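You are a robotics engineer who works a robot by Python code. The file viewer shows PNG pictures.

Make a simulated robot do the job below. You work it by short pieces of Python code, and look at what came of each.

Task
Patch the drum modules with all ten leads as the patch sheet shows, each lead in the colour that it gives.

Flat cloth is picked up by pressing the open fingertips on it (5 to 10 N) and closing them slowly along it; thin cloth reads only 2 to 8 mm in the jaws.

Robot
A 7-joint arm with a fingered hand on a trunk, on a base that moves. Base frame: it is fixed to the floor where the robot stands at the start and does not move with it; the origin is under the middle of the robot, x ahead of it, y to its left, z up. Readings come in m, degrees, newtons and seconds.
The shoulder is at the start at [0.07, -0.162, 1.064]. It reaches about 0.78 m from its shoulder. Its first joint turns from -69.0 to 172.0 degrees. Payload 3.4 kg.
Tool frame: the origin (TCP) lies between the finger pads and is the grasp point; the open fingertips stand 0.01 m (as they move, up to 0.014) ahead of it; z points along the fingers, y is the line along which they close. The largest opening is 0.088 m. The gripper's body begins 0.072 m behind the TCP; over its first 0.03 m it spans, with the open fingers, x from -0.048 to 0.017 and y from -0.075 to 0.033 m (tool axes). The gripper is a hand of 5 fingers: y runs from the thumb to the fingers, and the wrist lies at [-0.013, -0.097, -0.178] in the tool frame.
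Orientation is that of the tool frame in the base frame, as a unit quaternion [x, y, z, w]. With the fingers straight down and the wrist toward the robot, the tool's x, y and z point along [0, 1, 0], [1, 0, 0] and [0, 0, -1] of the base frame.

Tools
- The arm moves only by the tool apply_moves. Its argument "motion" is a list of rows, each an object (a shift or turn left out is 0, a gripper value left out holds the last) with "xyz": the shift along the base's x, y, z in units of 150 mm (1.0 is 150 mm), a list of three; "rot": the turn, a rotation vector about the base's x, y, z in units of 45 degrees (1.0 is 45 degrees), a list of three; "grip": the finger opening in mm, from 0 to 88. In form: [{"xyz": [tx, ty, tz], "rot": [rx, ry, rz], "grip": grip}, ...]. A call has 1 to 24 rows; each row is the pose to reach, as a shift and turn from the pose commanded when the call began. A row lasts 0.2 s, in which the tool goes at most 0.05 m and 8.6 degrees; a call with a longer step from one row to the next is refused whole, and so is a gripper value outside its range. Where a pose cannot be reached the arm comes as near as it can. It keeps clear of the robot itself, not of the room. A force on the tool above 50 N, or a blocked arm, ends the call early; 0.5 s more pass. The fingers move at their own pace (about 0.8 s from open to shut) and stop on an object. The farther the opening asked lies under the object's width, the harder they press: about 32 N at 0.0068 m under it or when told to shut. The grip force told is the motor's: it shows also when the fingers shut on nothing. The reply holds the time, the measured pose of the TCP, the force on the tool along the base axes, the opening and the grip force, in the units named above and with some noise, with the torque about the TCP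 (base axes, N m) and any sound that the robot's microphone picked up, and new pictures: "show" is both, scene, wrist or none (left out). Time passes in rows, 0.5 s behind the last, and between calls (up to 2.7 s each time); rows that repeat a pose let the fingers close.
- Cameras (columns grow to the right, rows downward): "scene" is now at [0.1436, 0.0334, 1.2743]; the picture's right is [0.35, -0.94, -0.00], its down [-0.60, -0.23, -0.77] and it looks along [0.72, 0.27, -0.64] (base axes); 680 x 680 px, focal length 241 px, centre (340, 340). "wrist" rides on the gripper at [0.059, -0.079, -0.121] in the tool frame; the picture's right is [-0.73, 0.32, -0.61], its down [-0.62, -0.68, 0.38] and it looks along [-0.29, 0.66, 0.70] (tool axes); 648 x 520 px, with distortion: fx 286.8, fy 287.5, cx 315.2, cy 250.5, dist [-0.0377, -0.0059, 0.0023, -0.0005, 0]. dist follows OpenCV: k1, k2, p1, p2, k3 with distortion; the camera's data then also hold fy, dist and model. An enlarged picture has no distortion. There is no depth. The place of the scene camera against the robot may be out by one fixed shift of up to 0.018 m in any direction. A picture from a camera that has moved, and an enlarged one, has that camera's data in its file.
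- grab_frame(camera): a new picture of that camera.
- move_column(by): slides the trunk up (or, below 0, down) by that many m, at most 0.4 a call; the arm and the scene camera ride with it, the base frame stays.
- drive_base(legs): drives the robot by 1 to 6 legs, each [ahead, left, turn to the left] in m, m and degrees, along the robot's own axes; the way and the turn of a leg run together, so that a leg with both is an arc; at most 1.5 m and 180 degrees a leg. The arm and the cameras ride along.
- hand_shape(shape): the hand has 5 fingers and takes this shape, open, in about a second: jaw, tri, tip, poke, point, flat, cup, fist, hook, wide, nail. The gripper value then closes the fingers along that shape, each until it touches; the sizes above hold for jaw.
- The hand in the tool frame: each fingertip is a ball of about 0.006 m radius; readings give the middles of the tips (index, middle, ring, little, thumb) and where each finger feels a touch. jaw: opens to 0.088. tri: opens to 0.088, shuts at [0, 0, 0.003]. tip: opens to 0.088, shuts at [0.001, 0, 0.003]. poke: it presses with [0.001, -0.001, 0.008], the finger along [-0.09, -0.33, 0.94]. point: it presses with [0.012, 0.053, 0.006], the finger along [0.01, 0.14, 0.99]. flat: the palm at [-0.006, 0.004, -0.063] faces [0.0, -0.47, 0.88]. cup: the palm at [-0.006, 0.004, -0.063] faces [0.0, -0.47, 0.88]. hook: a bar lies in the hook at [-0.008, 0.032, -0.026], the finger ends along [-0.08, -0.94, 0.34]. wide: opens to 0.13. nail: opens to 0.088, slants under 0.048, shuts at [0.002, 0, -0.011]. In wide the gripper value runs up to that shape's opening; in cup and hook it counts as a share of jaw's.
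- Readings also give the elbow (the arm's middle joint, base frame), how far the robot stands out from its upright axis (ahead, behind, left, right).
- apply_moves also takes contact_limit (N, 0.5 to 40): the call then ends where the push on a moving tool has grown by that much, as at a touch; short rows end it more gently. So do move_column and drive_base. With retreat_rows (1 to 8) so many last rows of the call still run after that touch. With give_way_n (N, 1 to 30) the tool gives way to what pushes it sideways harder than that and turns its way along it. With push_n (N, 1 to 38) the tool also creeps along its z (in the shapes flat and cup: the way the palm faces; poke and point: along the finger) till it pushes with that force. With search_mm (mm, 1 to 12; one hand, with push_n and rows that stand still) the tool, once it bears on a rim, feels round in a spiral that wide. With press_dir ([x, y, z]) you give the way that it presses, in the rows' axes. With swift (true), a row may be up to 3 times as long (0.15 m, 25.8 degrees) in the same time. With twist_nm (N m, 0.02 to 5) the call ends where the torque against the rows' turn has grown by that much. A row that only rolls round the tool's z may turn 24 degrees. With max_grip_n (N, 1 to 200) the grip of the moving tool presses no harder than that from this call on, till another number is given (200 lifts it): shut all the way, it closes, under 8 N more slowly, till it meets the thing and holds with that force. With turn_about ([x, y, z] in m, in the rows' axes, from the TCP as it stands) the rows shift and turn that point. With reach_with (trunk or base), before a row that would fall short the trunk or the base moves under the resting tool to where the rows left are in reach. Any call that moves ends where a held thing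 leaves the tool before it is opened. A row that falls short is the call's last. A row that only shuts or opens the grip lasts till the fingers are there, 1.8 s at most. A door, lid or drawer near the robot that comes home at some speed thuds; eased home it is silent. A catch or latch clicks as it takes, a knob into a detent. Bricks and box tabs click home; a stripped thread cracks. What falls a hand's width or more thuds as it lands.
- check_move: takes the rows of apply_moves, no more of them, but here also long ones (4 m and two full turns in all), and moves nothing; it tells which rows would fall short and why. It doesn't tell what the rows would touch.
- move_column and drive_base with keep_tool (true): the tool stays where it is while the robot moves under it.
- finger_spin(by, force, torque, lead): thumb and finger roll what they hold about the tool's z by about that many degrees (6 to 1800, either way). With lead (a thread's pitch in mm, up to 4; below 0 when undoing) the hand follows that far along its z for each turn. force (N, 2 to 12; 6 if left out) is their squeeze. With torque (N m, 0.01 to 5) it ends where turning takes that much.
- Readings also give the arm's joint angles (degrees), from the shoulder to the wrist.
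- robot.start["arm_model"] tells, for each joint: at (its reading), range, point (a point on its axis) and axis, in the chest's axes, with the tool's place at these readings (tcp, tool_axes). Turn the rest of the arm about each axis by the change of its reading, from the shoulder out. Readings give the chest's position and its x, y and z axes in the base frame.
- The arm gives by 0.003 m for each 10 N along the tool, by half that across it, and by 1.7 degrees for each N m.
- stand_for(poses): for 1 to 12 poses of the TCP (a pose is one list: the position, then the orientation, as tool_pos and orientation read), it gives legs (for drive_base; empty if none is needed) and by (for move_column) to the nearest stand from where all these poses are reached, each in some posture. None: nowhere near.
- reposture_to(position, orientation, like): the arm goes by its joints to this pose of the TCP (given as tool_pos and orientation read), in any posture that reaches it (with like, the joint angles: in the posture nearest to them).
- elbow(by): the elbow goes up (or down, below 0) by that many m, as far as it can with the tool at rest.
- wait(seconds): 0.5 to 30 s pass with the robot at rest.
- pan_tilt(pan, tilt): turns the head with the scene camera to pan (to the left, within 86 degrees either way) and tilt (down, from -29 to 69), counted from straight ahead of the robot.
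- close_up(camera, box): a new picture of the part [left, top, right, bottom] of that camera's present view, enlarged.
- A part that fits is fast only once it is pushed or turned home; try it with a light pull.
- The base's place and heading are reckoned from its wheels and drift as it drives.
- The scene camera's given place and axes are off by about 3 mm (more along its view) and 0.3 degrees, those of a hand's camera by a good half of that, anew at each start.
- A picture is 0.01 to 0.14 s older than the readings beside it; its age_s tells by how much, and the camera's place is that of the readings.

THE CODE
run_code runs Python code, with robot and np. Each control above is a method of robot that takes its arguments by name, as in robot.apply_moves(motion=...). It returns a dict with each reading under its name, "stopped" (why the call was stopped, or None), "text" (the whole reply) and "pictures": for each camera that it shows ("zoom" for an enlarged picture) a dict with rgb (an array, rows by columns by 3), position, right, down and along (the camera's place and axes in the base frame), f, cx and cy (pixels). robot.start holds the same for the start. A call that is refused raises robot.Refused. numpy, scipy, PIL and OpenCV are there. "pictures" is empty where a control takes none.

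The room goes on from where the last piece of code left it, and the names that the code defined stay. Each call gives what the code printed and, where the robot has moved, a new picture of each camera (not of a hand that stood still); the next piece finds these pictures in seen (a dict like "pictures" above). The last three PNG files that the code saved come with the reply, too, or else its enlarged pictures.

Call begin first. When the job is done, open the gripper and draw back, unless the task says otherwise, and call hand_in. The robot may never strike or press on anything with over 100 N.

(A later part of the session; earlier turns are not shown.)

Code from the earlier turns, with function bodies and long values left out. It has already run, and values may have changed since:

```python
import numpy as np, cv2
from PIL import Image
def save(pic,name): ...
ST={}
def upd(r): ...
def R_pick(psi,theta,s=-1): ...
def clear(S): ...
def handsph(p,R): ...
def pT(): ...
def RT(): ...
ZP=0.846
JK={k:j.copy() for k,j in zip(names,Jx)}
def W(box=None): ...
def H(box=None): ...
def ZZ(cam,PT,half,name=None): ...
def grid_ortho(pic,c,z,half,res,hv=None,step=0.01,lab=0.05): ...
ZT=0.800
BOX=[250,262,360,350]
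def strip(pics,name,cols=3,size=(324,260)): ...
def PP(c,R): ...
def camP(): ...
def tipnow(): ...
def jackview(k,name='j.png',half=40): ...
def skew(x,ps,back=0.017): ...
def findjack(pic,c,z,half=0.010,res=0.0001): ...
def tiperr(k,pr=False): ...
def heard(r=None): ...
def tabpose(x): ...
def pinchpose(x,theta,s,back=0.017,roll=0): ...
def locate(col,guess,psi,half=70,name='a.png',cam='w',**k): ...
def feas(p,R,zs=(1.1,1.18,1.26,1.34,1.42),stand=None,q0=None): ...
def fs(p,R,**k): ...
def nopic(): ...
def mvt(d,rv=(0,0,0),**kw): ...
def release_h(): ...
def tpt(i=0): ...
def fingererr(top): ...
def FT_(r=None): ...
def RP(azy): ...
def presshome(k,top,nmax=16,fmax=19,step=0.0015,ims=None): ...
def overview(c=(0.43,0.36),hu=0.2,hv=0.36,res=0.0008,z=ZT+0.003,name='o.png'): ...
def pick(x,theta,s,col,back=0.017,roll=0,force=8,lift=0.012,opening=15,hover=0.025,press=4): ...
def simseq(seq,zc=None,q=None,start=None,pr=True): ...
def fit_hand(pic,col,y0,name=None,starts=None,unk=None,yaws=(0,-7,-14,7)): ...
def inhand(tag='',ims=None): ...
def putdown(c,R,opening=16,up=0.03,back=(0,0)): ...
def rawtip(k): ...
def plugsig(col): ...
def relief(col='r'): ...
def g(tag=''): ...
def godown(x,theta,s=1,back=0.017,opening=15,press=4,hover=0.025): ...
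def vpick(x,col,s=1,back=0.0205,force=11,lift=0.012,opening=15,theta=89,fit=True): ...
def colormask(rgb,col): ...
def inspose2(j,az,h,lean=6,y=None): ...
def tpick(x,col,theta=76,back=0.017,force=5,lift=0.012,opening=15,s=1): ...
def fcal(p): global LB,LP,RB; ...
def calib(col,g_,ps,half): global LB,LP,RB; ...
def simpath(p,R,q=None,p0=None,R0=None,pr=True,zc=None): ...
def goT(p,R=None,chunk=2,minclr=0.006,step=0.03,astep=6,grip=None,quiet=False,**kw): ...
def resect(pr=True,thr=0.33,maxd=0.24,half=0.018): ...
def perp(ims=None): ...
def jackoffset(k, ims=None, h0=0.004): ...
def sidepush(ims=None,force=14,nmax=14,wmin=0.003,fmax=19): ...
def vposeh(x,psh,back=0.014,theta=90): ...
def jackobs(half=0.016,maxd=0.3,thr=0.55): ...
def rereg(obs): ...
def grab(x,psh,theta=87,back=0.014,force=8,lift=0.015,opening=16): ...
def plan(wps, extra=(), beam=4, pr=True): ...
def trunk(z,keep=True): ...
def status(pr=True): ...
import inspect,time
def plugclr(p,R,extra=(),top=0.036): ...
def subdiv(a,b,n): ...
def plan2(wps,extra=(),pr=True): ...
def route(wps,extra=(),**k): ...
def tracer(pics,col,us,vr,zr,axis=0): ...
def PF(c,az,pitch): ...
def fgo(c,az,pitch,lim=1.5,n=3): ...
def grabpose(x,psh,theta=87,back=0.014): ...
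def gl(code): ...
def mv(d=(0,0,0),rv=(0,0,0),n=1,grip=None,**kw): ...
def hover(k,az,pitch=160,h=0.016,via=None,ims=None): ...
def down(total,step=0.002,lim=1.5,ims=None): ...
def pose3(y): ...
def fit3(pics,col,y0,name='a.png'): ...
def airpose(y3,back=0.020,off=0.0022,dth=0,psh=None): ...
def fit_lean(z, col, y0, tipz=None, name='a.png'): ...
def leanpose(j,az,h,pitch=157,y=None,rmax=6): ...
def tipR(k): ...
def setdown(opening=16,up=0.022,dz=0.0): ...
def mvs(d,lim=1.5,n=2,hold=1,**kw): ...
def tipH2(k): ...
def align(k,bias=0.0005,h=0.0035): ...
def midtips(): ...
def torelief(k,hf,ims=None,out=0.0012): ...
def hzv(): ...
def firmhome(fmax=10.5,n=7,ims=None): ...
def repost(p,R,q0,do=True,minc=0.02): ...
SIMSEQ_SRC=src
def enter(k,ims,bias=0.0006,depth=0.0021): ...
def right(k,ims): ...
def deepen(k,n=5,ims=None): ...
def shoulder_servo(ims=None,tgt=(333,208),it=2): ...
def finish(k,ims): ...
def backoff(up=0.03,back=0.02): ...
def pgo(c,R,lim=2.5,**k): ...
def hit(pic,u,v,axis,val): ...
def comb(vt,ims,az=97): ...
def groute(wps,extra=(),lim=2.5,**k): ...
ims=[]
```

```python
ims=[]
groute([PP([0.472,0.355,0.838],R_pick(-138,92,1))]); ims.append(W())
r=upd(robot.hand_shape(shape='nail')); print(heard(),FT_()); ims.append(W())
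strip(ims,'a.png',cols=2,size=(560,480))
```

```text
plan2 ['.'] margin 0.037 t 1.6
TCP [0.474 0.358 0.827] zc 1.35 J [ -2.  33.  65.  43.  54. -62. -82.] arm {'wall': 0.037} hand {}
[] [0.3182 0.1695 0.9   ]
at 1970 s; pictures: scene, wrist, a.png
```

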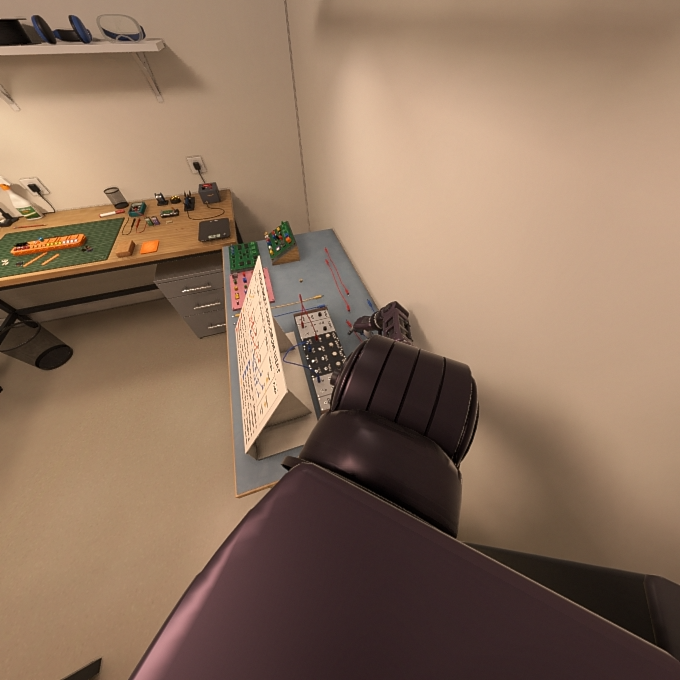

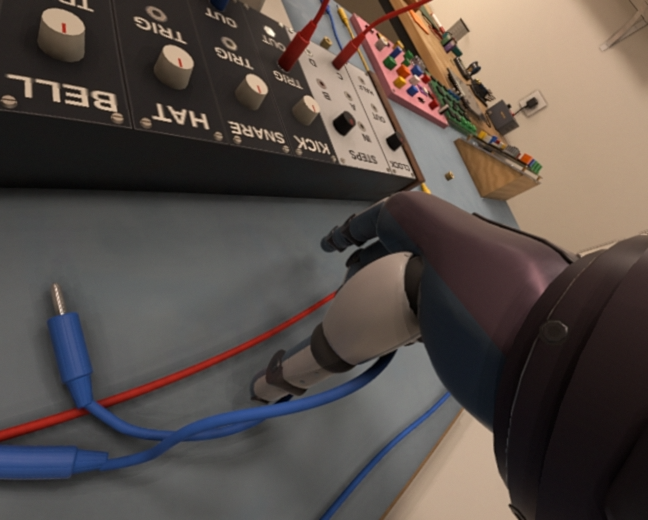

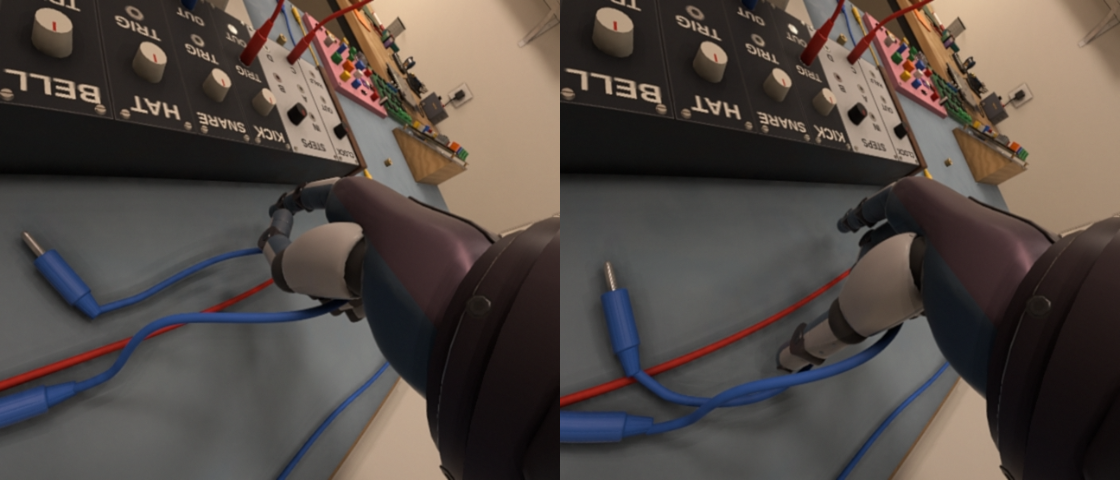

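```python
ims=[]
mv(grip=56,n=3); ims.append(W())
groute([PP([0.462,0.34,0.87],R_pick(-138,92,1))]); ims.append(W())
groute([PP([0.455,0.33,0.905],R_pick(-138,92,1))]); ims.append(W()); ims.append(ZZ('h',[0.46,0.33,0.84],50))
strip(ims,'a.png',cols=2,size=(560,480))
```

```text
plan2 ['.'] margin 0.047 t 1.7
TCP [0.465 0.34  0.861] zc 1.35 J [ -7.  27.  65.  64.  52. -68. -72.] arm {'wall': 0.048} hand {}
plan2 ['.'] margin 0.055 t 0.2
TCP [0.456 0.333 0.893] zc 1.35 J [-14.  26.  61.  76.  55. -70. -60.] arm {} hand {}
at 1979 s; pictures: scene, wrist, a.png
```

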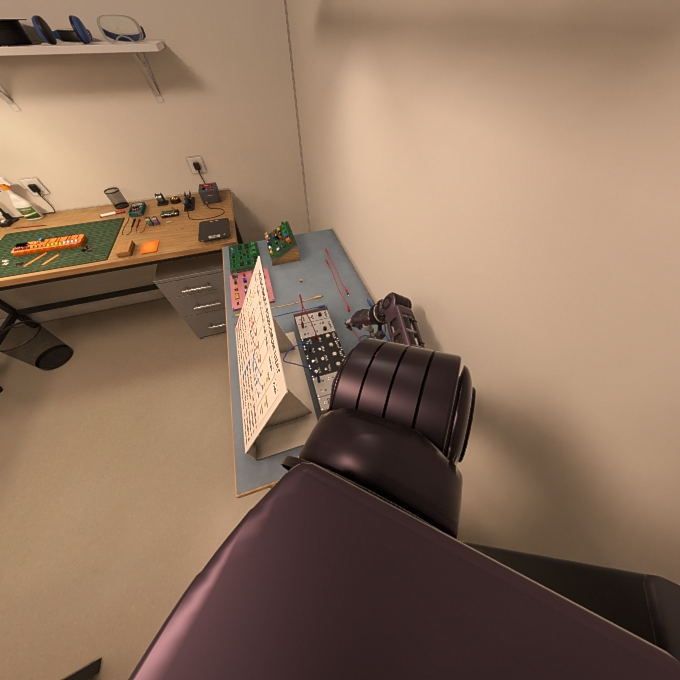

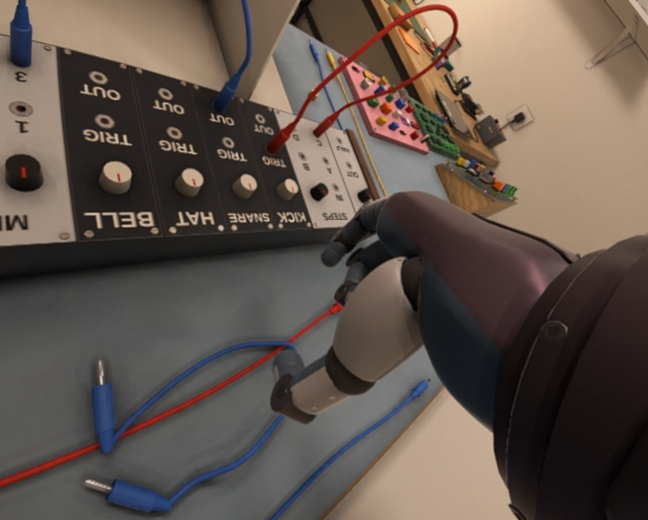

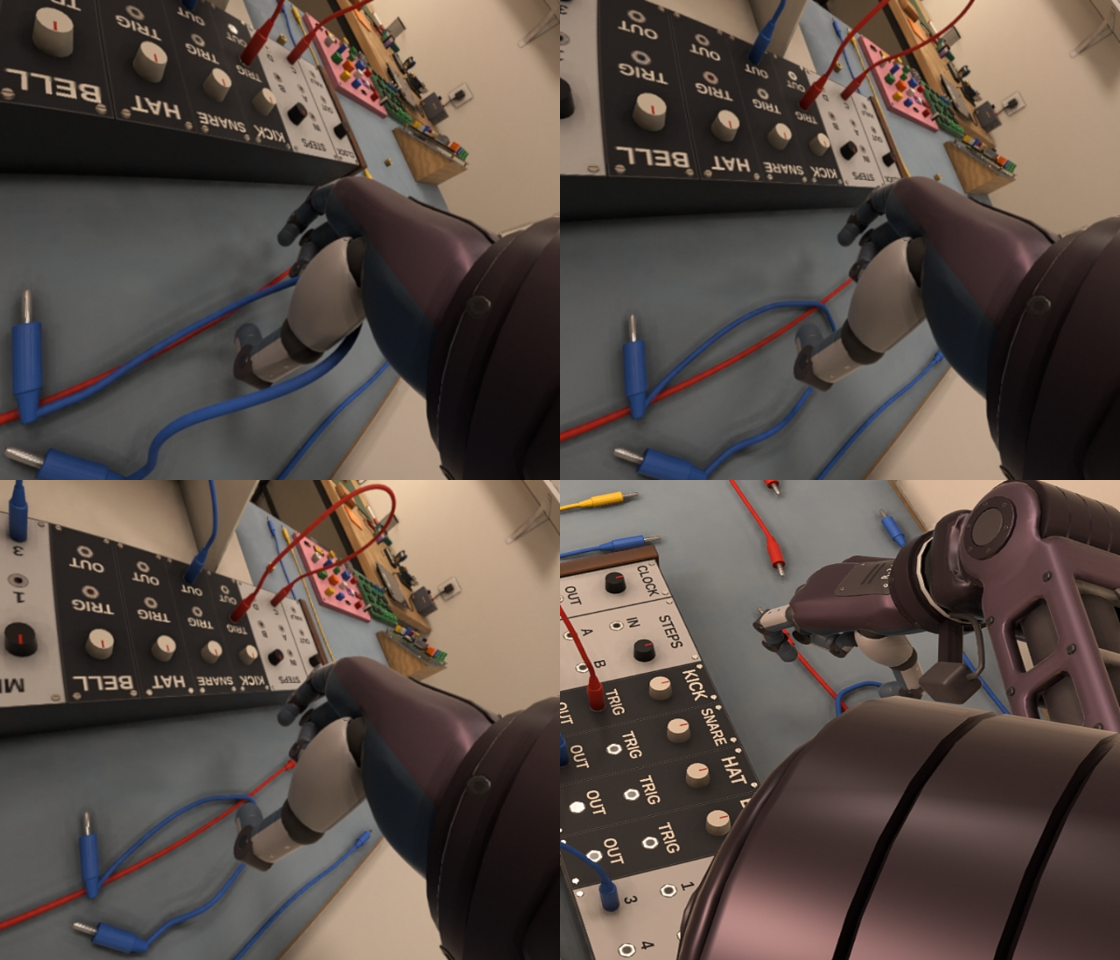

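```python
src=inspect.getsource(goT)
src=src.replace("R=RT() if R is None else R\n","R=RT() if R is None else R; kw.setdefault('contact_limit',3)\n").replace("bad=r['stopped'] or 'out of reach' in r['text'] or 'leant' in r['text']","bad=r['stopped'] or 'out of reach' in r['text'] or 'leant' in r['text'] or np.linalg.norm(r['force'])>ST.get('fabs',3.8)")
exec(src); GOT_SRC=src
mv(grip=16,n=3,max_grip_n=5)
route([PP([0.47,0.275,0.862],R_pick(178,90,1))])
a=ZZ('w',[0.48,0.29,0.805],140); Image.fromarray(grid_ortho(a,[0.48,0.29],ZT+0.004,0.07,0.00025,hv=0.08)).save('b.png')
x,qv=locate('b',[0.455,0.28],180,half=60)
```

```text
plan2 ['.'] margin 0.062 t 0.6
TCP [0.471 0.276 0.853] zc 1.35 J [-10.   5.  70.  91.  25. -58. -24.] arm {} hand {}
plug [  0.4682   0.3116 265.2935] fit 0.4 71
at 1985 s; pictures: scene, wrist, b.png, a.png
```

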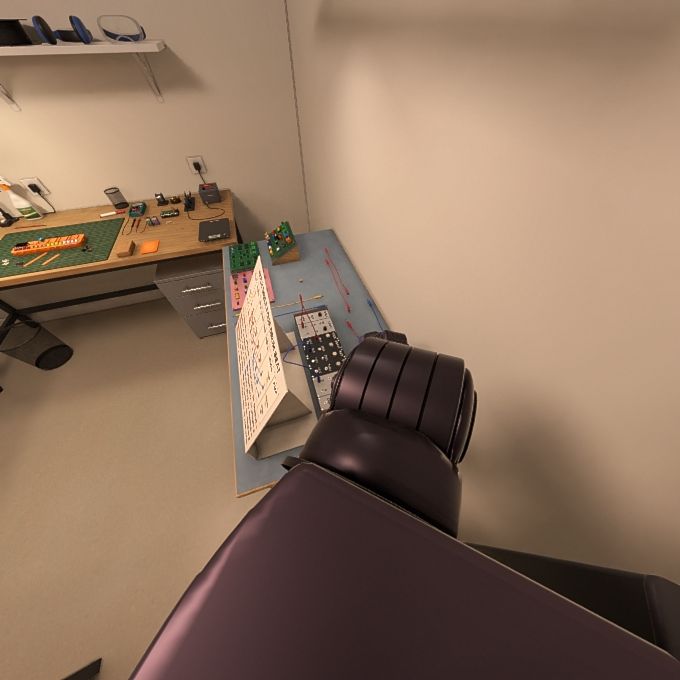

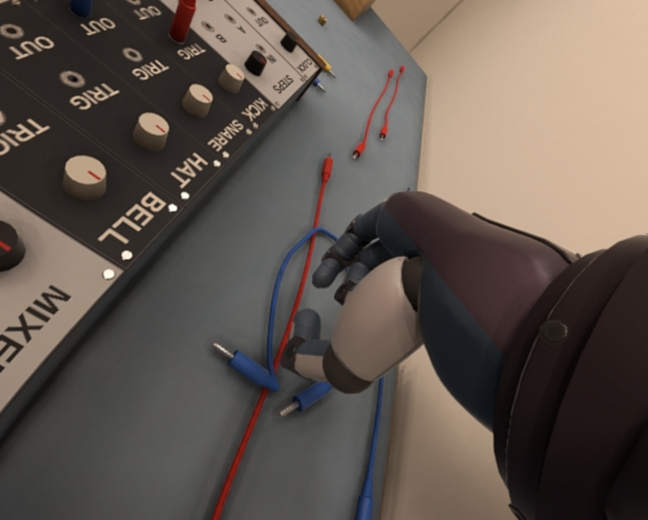

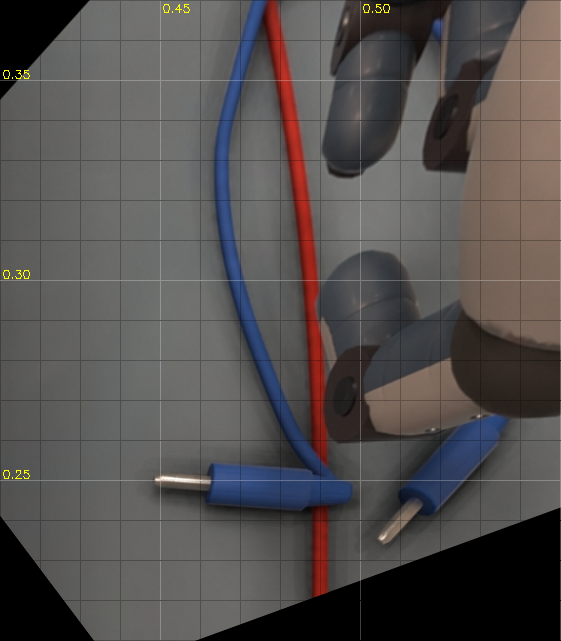

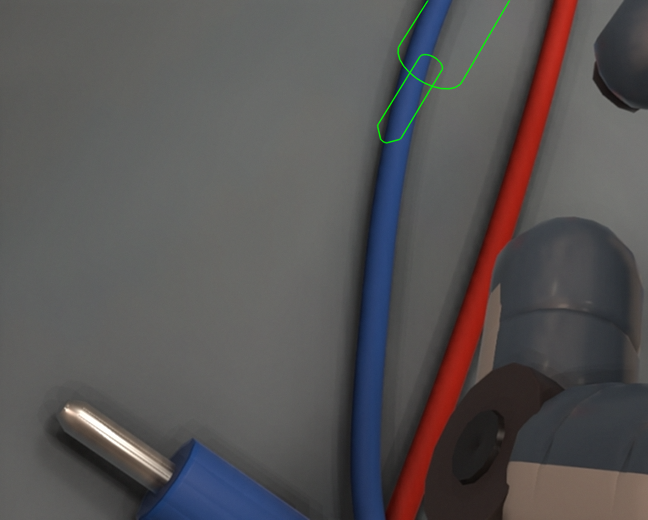

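```python
x,qv=locate('b',[0.463,0.249],178,half=60); assert qv>0.7
grab(x,178,theta=88,back=0.0085,force=7); ST['col']='b'
route([PP([0.455,0.215,0.824],R_pick(-140,89,1)),PP([0.448,0.185,0.82],R_pick(-98,89,1))],extra=[PP([0.448,0.185,0.80],R_pick(-98,89,1))],step=0.02); g('')
ims=[]; inhand('',ims); ims.append(W())
Fw,ps_=setdown(up=0.022)
x,qv=locate('b',Fw,ps_,half=55); ims.append(W()); strip(ims,'b.png',cols=3,size=(430,345))
```

```text
plug [  0.4621   0.2489 176.1701] fit 0.94 202
TCP [0.472 0.249 0.818] zc 1.35 J [-13.   2.  70.  86.  31. -51. -28.] arm {} hand {}
down: err mm [-1.1  0.3 -0. ] F [0.5, -1.2, 4.7]
lift w 6.8 N 6.5 Fz -0.1 tips [  3.1   7.9 -11.3] [  2.4 -10.7 -11.7] t [  2.2   3.5 -10.5] [  1.7  -5.9 -12.4]
plan2 ['.', '.'] margin 0.035 t 5.5
TCP [0.448 0.186 0.807] zc 1.35 J [ -24.   21.   55.   68.   70.  -81. -105.] arm {'wall': 0.035} hand {'table': 0.011, 'case': 0.004}
 w 6.5 N 7.4 Fz -0.5 tips [  3.1   7.9 -11.3] [  2.4 -10.7 -11.7] t [  3.1   3.8 -10.4] [  2.2  -5.9 -12.2]
 hand [-85.   -0.3   8.3  -0.8  -0.6] q 199 grip 0.0065 7.4
plan2 [('e', -0.04), ('z', 1.42), '.'] margin 0.036 t 0.7
TCP [0.45  0.188 0.829] zc 1.42 J [ -20.   26.   47.   49.   76.  -72. -116.] arm {'wall': 0.034} hand {'case': 0.014}
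plug [  0.4469   0.1775 -97.2529] fit 0.09 193
at 2013 s; pictures: scene, wrist, pick.png, a.png, b.png
```

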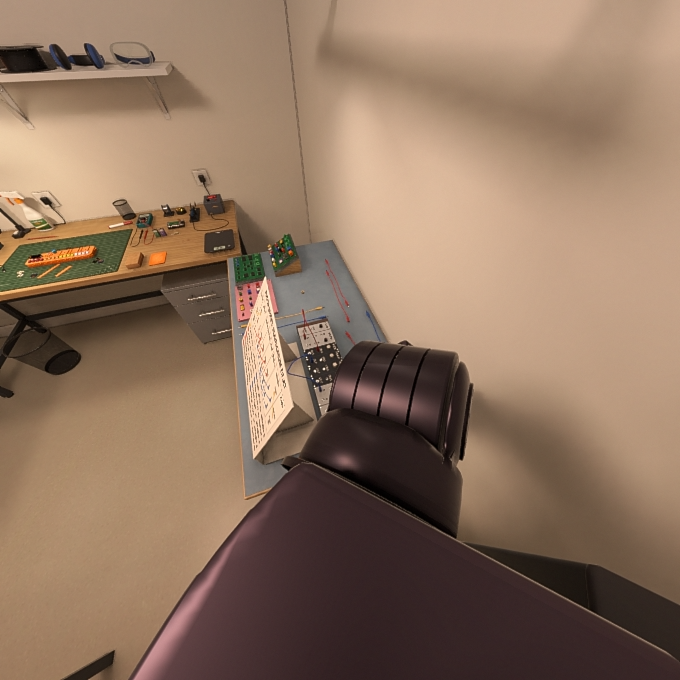

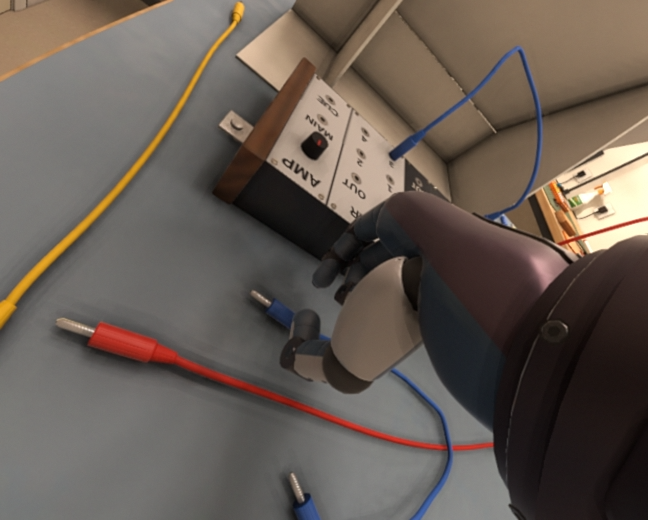

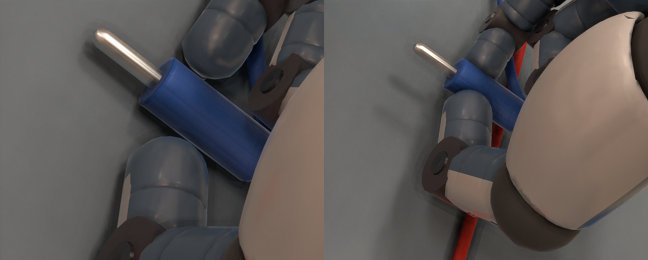

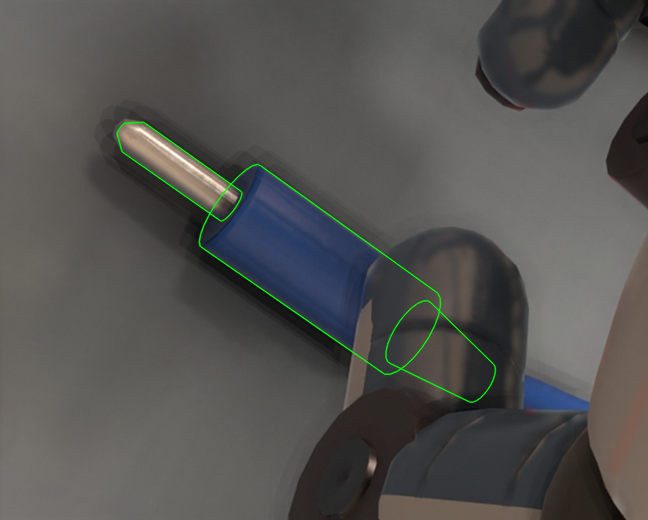

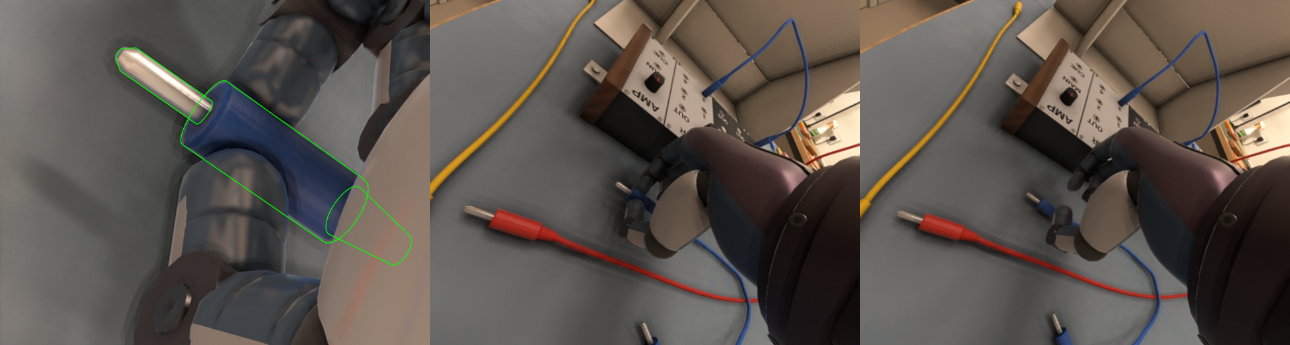

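```python
def held(): 
    if ST['r']['grip_width']<0.002: raise RuntimeError('plug lost')
def pickup(x,col,theta=83,back=0.019,psr=(-112,-78),ims=None):
    ps=np.clip(x[2],*psr) if x[2]<0 else x[2]; xs=skew(x,ps,back); pp,Rp=pinchpose(xs,theta,1,back=back); cl=clear(handsph(pp,Rp)); print('pick clr',cl['case'],cl['wall'])
    assert cl['case']>-0.002
    route([(pp+[0,0,0.028],Rp)],extra=[(pp-[0,0,0.004],Rp)])
    vpick(xs,col,back=back,force=6,theta=theta); c0=camP()
    route([PP(c0+[0,0,0.012],R_pick(ps,90,1)),PP([0.42,c0[1]+0.01,0.885],R_pick(max(ps,-95),108,1))],step=0.02,astep=5); held(); inhand('a',ims)
def carry(k,az,pitch=159,via=None,ims=None,h=0.017):
    j=JK[k]; via=[PP([max(j[0]+0.055,0.35),j[1]-0.025,0.918],R_pick(az-188,146,1))] if via is None else via
    route(via,step=0.02,astep=5); held(); inhand('b',ims); ST.pop('reg',None)
    hover(k,az,pitch,h=h,ims=ims); held(); o=align(k); g(''); return o
ims=[]; pickup(x,'b',ims=ims); e,dv,side,ax=carry('HO',128,160,ims=ims); ims.append(W()); strip(ims,'a.png',cols=2,size=(430,345)); z=jackview('HO',half=30)
```

```text
pick clr 0.005 0.02
Traceback (most recent call last):
  File "code326", line 13, in <module>
    ims=[]; pickup(x,'b',ims=ims); e,dv,side,ax=carry('HO',128,160,ims=ims); ims.append(W()); strip(ims,'a.png',cols=2,size=(430,345)); z=jackview('HO',half=30)
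            ~~~~~~^^^^^^^^^^^^^^^
  File "code326", line 6, in pickup
    route([(pp+[0,0,0.028],Rp)],extra=[(pp-[0,0,0.004],Rp)])
    ~~~~~^^^^^^^^^^^^^^^^^^^^^^^^^^^^^^^^^^^^^^^^^^^^^^^^^^^
  File "code227", line 27, in route
    if seq is None: raise RuntimeError('no plan')
                    ^^^^^^^^^^^^^^^^^^^^^^^^^^^^^
RuntimeError: no plan
at 2013 s; pictures: none, as the robot has not moved
```

```python
SIMSEQ_SRC=SIMSEQ_SRC.replace("min(wa.values())>0.035","min(wa.values())>0.028"); exec(SIMSEQ_SRC)
ims=[]; pickup(x,'b',ims=ims); e,dv,side,ax=carry('HO',128,160,ims=ims); ims.append(W()); strip(ims,'a.png',cols=2,size=(430,345)); z=jackview('HO',half=30)
```

```text
pick clr 0.005 0.02
plan2 [('z', 1.35), '.'] margin 0.033 t 0.7
TCP [0.45  0.196 0.823] zc 1.35 J [-26.  29.  47.  63.  78. -81. -99.] arm {'wall': 0.033} hand {'case': 0.01}
TCP [0.449 0.199 0.818] zc 1.35 J [-26.  30.  45.  62.  80. -79. -99.] arm {'wall': 0.033} hand {'case': 0.007}
down: err mm [0.1 0.8 1. ] F [-1.0, 0.2, 3.5]
lift w 5.0 N 5.8 Fz 0.1 tips [ 2.4  7.1 -9.7] [  1.6 -11.8 -12.1] t [  3.2   2.6 -10.3] [  1.8  -6.3 -10.9]
in hand [-83.9  -4.6  19.6  -0.9  -1.5] off [-0.1  0.4  0.8] 178
plan2 ['.', '.'] margin 0.026 t 2.0
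TCP [0.42  0.215 0.877] zc 1.35 J [ -25.   10.   62.   94.   66.  -80. -106.] arm {} hand {}
a hand [-83.   -4.5  19.4  -1.3  -1.4] q 251 grip 0.0044 6.2
plan2 ['.'] margin 0.071 t 1.4
TCP [0.346 0.289 0.914] zc 1.35 J [ -22.   20.   52.   80.   94.  -75. -159.] arm {} hand {}
b hand [-75.5   1.7  20.   -2.5  -1.5] q 193 grip 0.0044 5.7
clr {'3': 0.0118} 0.015
plan2 [('z', 1.21), '.'] margin 0.052 t 1.5
TCP [0.274 0.315 0.896] zc 1.21 J [ -18.   22.   52.   98.   97.  -77. -151.] arm {} hand {}
hover hand [-73.7   3.7  18.9  -3.2  -1.2] q 170 grip 0.0044 5.7
tip [-1.4  1.  17.9] depth 1.7 side -0.5 n 9 reg [ 1.8 -0.1 -0.8] axis [ 0.6 -4.6] camz 36
tip [-1.4  1.  17.9] depth 1.7 side -0.5 n 9 reg [ 1.8 -0.1 -0.8] axis [ 0.6 -4.6] camz 36
 hand [-81.1  -1.   19.6  -3.   -1.4] q 178 grip 0.0044 5.9
tip [ 3.9 -2.9  7.5] depth -4.7 side 1.4 n 6 reg [ 1.6 -0.6 -1.1] axis [ 8.7 -7.5] camz 26
 hand [-81.2  -0.9  19.5  -3.   -1.4] q 171 grip 0.0044 6.1
tip [0.2 0.5 3.2] depth 0.0 side -0.5 n 6 reg [ 1.9 -0.5 -0.3] axis [ 8.6 -7.7] camz 22
 hand [-81.2  -1.2  19.5  -2.8  -1.4] q 170 grip 0.0044 5.9
tip [0.3 0.2 3.1] depth -0.2 side -0.3 n 6 reg [ 1.9 -0.5 -0.3] axis [ 8.8 -7.5] camz 22
 w 4.4 N 5.9 Fz 0.2 tips [  3.5   7.2 -10.1] [  3.2 -10.6 -11.3] t [ 3.3  2.7 -9.3] [ 3.  -6.9 -9.7]
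at 2059 s; pictures: scene, wrist, pick.png, a.png, j.png
```

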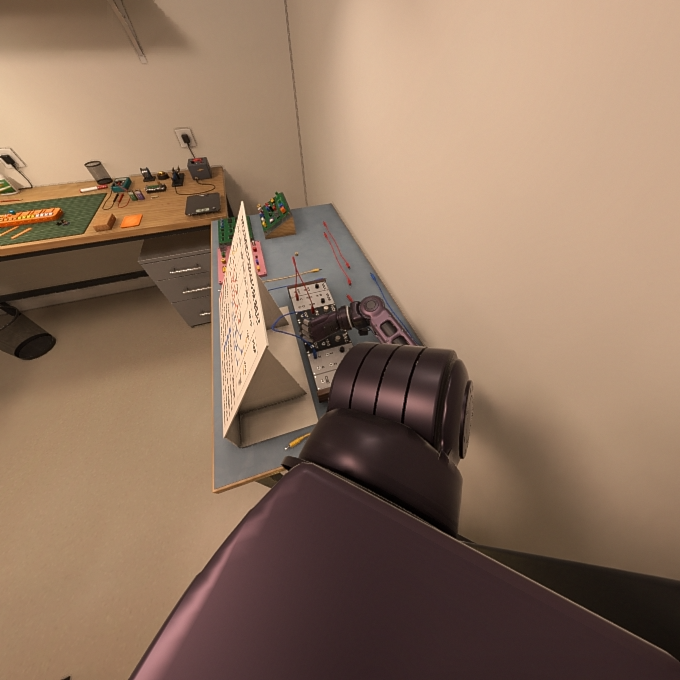

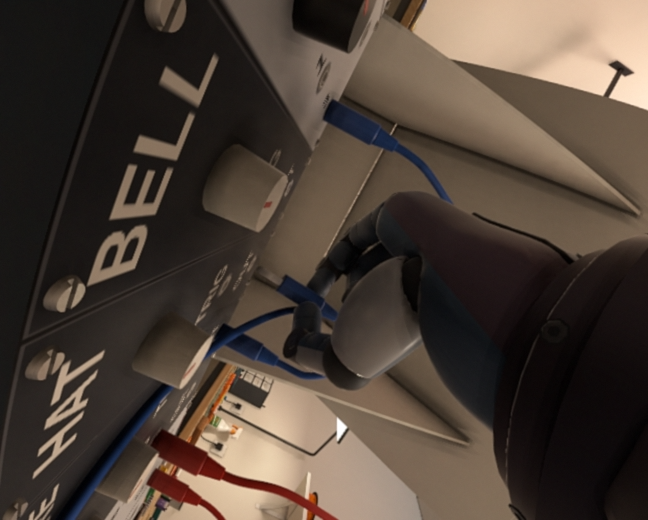

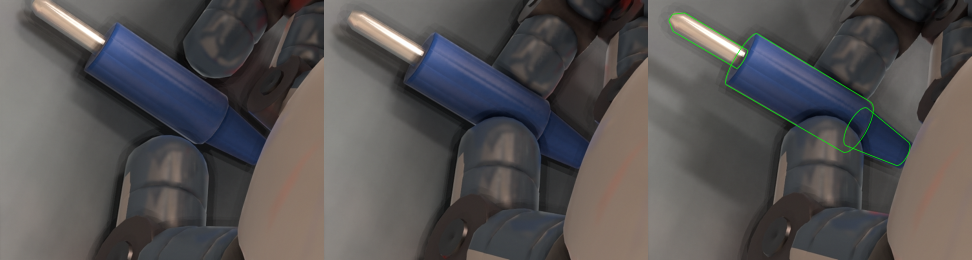

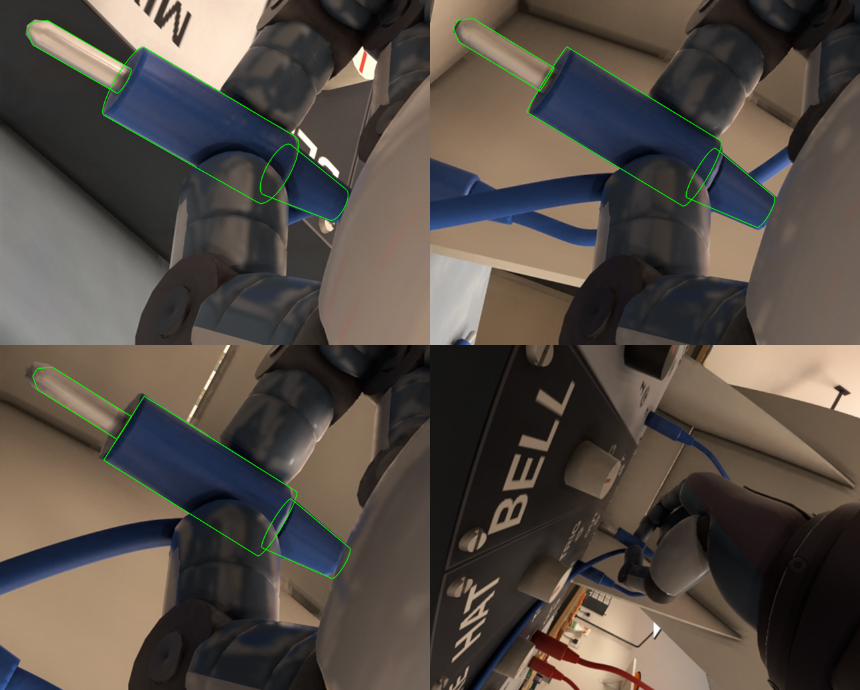

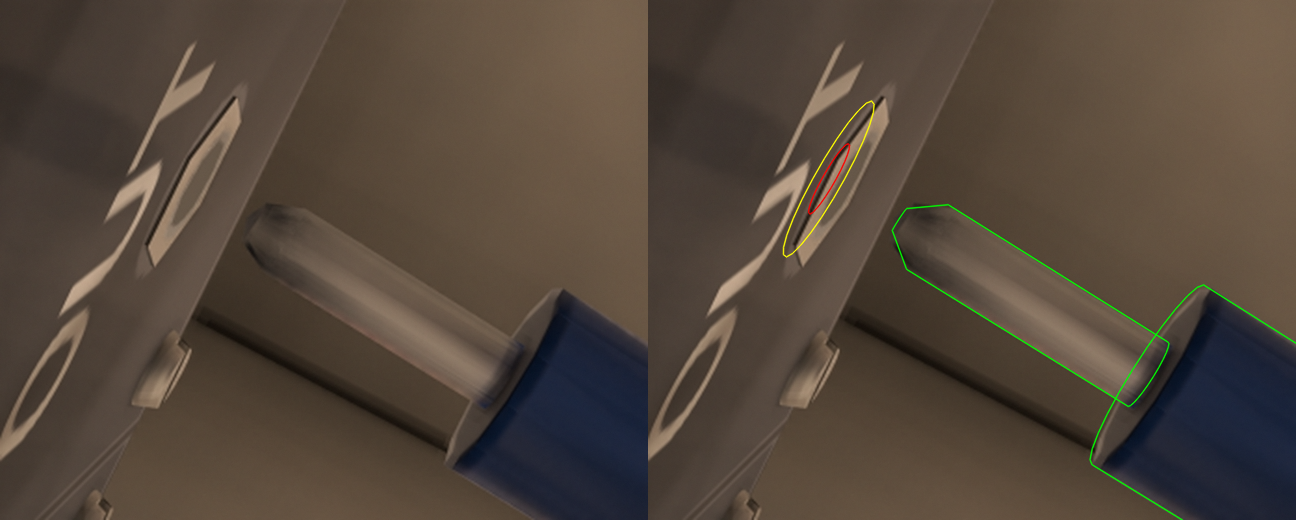

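```python
def inhand(tag='',ims=None):
    y0=ST['y']; y,im=fit_hand(W(BOX),ST['col'],y0,yaws=(y0[1],y0[1]-4,y0[1]+4,-2)); ST['y']=y; r=ST['r']
    print(tag,'hand',(y*[1,1,1000,1000,1000]).round(1),'q',round(ST['q']),'grip',r['grip_width'],r['grasp_force'])
    if ims is not None: ims.append(im)
    return y
def insert1(k,ims,n=4):
    e=enter(k,ims); held()
    if e[2]>-0.0007: print('not in'); return False
    right(k,ims); held(); tp,aw=tipnow()
    if np.degrees(np.hypot(*aw[:2]))>6.5: print('still leaning'); return False
    hf=deepen(k,n,ims); torelief(k,hf,ims); return True
ims=[]; ok=insert1('HO',ims); strip(ims,'a.png',cols=4)
```

```text
tip [0.3 0.2 3.1] depth -0.2 side -0.3 n 6 reg [ 1.9 -0.5 -0.3] axis [ 8.8 -7.5] camz 22
tip [-1.   0.1  2.6] depth 1.0 side 0.2 n 6 reg [2.1 0.2 0.4] axis [ 8.8 -7.4] camz 21
1.2 [0.4, -0.1, -0.7] None 0.0044 | 2.3 [0.4, -1.1, -0.1] None 0.0044 | 3.5 [0.7, 0.7, -0.1] None 0.0044 | 4.7 [-0.2, 0.1, 0.4] None 0.0044 | 
 hand [-75.    2.9  19.   -3.   -1.3] q 186 grip 0.0044 6.3
tip [-6.   3.1 -1.3]
draw [ 1.1 -3.1  0. ]
[-0.3 -0.9  0.7] 0.0044 | [ 0.1 -0.   0.8] 0.0044 | [ 0.1 -0.4  0.4] 0.0044 | [ 0.1 -0.2  1.1] 0.0044 |  hand [-72.2   1.4  19.2  -3.8  -0.8] q 183 grip 0.0044 5.8
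[-3.5  2.2 -0.5] [ 1.4 -1.8]
 w 4.4 N 5.8 Fz 1.1 tips [  3.5   7.2 -10.1] [  3.2 -10.6 -11.3] t [  3.    3.9 -10.3] [ 2.3 -7.4 -9.8]
[0.1 0.1 1.6] 0.0044 [] | [ 0.2 -0.3  3.4] 0.0044 [] | [0.1 1.  5.9] 0.0044 [] | hf 11.0
tip [-4.7  0.8  2.2] depth 4.7 side 0.9 n 3 reg [ 1.9  1.4 -0.9] axis [ 1.5 -2. ] camz 21
shift [5.9 1.1 3.1]
 hand [-73.7  -2.9  28.4  -1.5   2.2] q 168 grip 0.0116 0.1
outward offset mm -1.0 back 28.3
at 2072 s; pictures: scene, wrist, a.png
```

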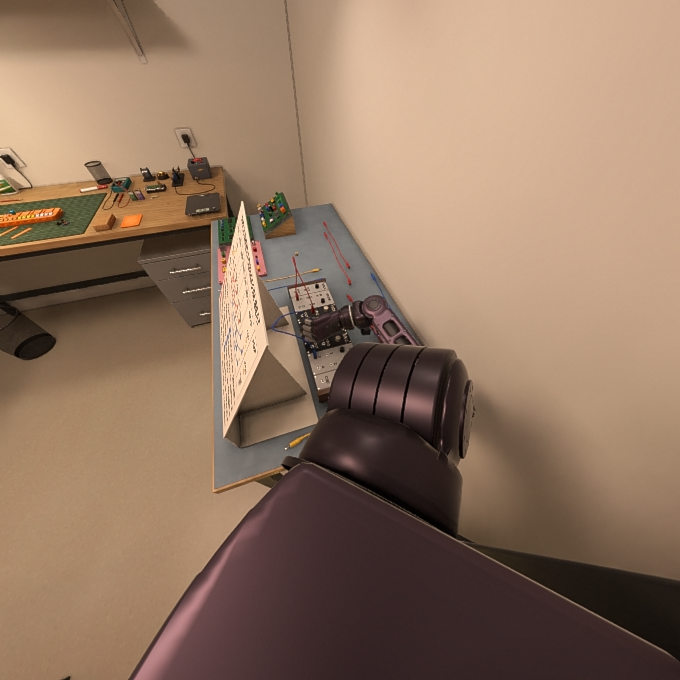

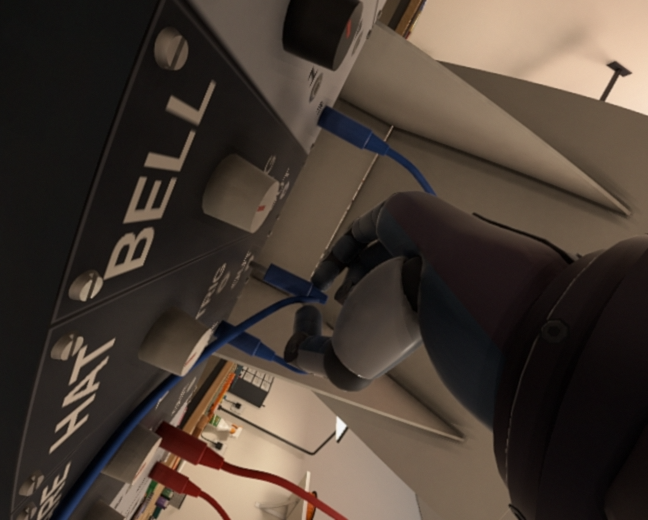

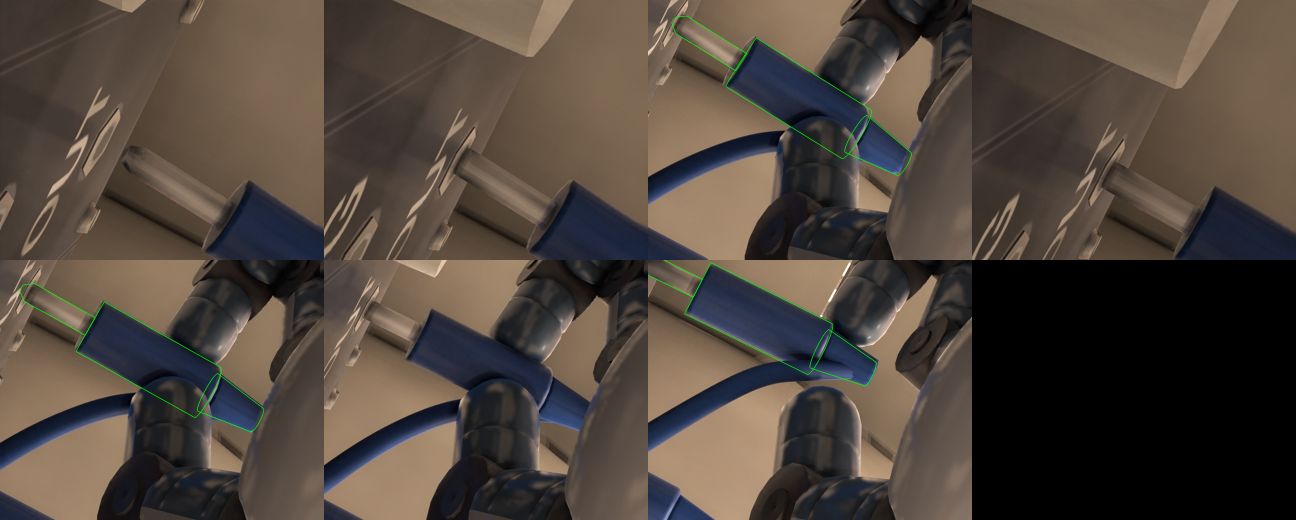

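```python
ims=[]; r=mvs([0,0,-0.0008],lim=0)
r=mv(grip=0,n=6,max_grip_n=5); g('shut'); ims.append(W(BOX)); perp(ims); print(((midtips()-[*JK['HO'],ZP])*1000).round(1)); strip(ims,'a.png',cols=2,size=(648,520))
```

```text
shut w 2.9 N 5.1 Fz 3.2 tips [ 3.6  7.2 -9.6] [  2.   -7.6 -12.2] t [ 5.4  4.5 -9.5] [ 1.9 -4.1 -9.9]
 hand [-75.5   0.   28.   -2.9   0.1] q 151 grip 0.0029 5.1
outward offset mm 3.3 back 27.2
[ 1.2  0.7 36.6]
at 2074 s; pictures: scene, wrist, a.png
```

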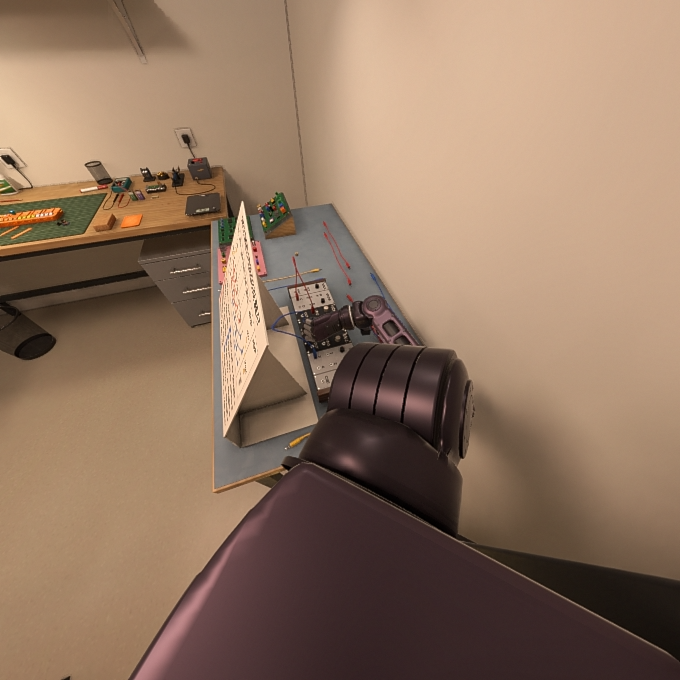

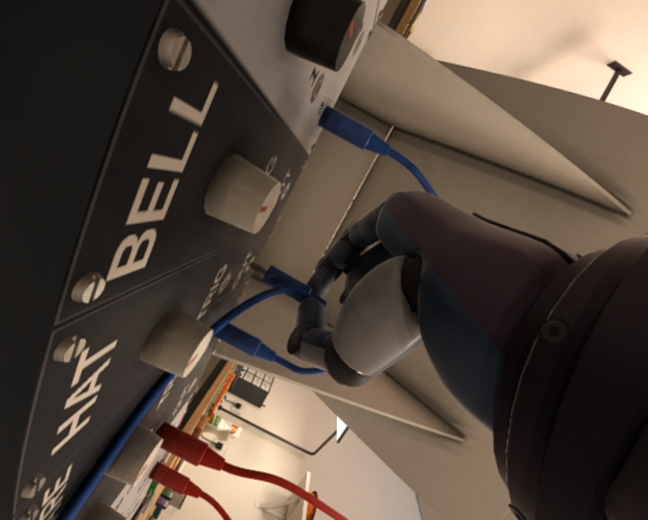

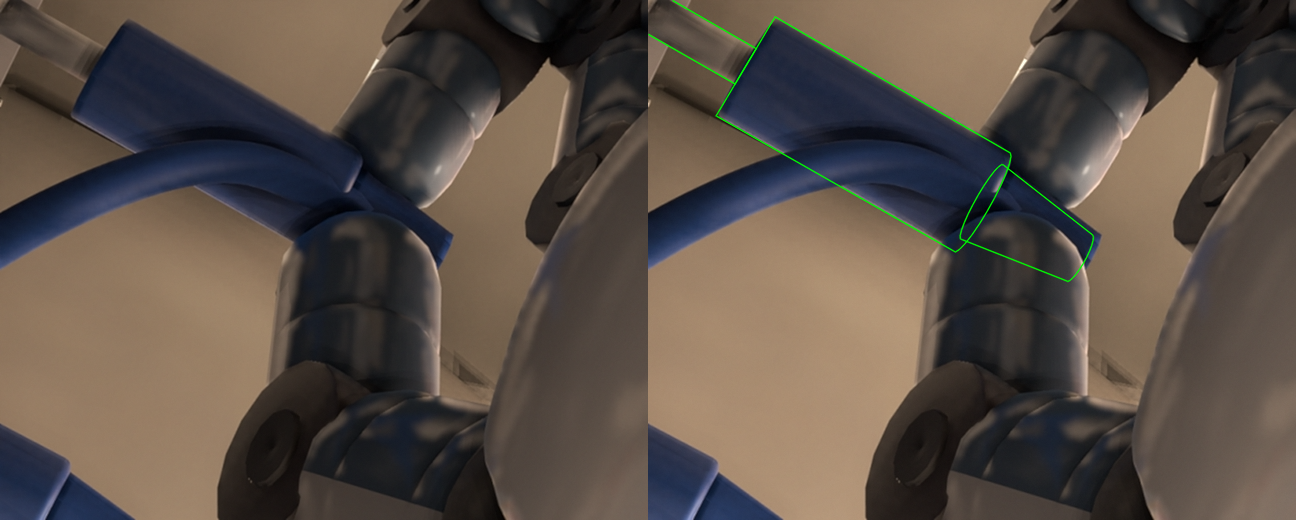

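```python
ims=[]; mv(grip=9,n=3); mvs(hzv()*0.0028+[0,0,0.0003],lim=0); r=mv(grip=0,n=6,max_grip_n=5); g('shut'); perp(ims)
m_=midtips()-[*JK['HO'],ZP]; print((m_*1000).round(1)); mvs(-hzv()*0.0028,lim=0); g(''); perp(ims)
ok=finish('HO',ims); strip(ims,'a.png',cols=2,size=(486,390))
```

```text
shut w 4.1 N 5.3 Fz 2.0 tips [  2.9   7.  -10.2] [  2.6  -9.6 -12.6] t [ 5.3  3.9 -9.6] [  3.   -3.9 -11.2]
 hand [-76.4   1.6  27.9  -1.5  -0.5] q 161 grip 0.0041 5.3
outward offset mm 1.6 back 27.2
[ 1.4  2.8 37.1]
 w 3.8 N 4.8 Fz 1.3 tips [  2.9   7.  -10.2] [  2.6  -9.6 -12.6] t [  4.8   4.  -10. ] [  2.6  -3.9 -10.7]
 hand [-68.5   3.3  27.7  -0.7  -0.9] q 152 grip 0.0038 4.8
outward offset mm 1.5 back 27.2
shut w 3.8 N 5.1 Fz 1.2 tips [  2.9   7.  -10.2] [  2.6  -9.6 -12.6] t [ 4.2  3.7 -9.8] [  2.5  -4.1 -11. ]
firm w 3.3 N 2.9 Fz 0.5 tips [  2.9   7.  -10.2] [  2.6  -9.6 -12.6] t [ 4.5  3.3 -8.9] [  1.2  -3.  -10.8]
snap False
unloaded [-0.1, -0.3, 0.5]
at 2082 s; pictures: scene, wrist, a.png
```

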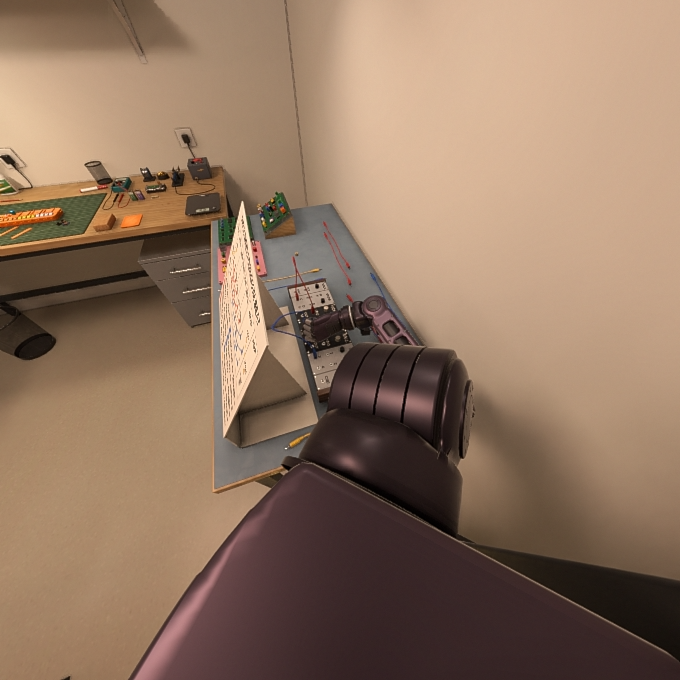

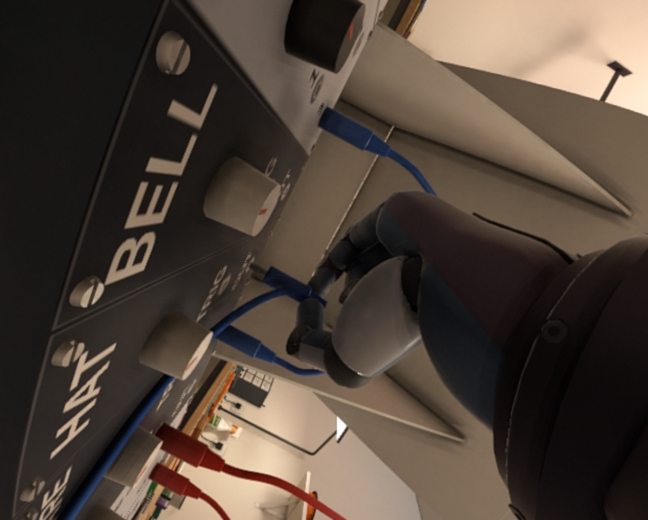

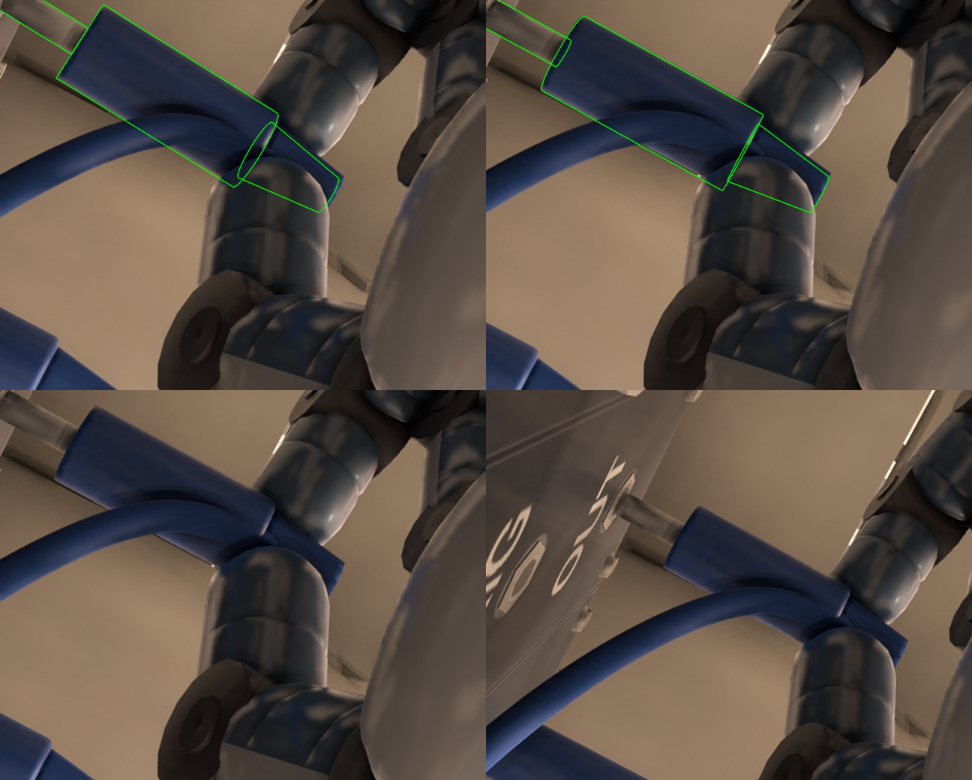

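```python
import inspect
status()
ims=[W(),W(BOX),H()] if False else None
```

```text
TCP [0.276 0.314 0.882] zc 1.21 J [ -24.   26.   46.   96.  105.  -68. -156.] arm {} hand {}
at 2082 s; pictures: none, as the robot has not moved
```

```python
a=W(); b=W(BOX); c=ZZ('h',[0.3,0.3,0.87],70)
save(a,'a.png'); save(b,'b.png'); save(c,'c.png'); g('')
```

```text
w 3.3 N 2.9 Fz 0.5 tips [  2.9   7.  -10.2] [  2.6  -9.6 -12.6] t [ 4.5  3.3 -8.9] [  1.2  -3.  -10.8]
at 2082 s; pictures: a.png, b.png, c.png
```

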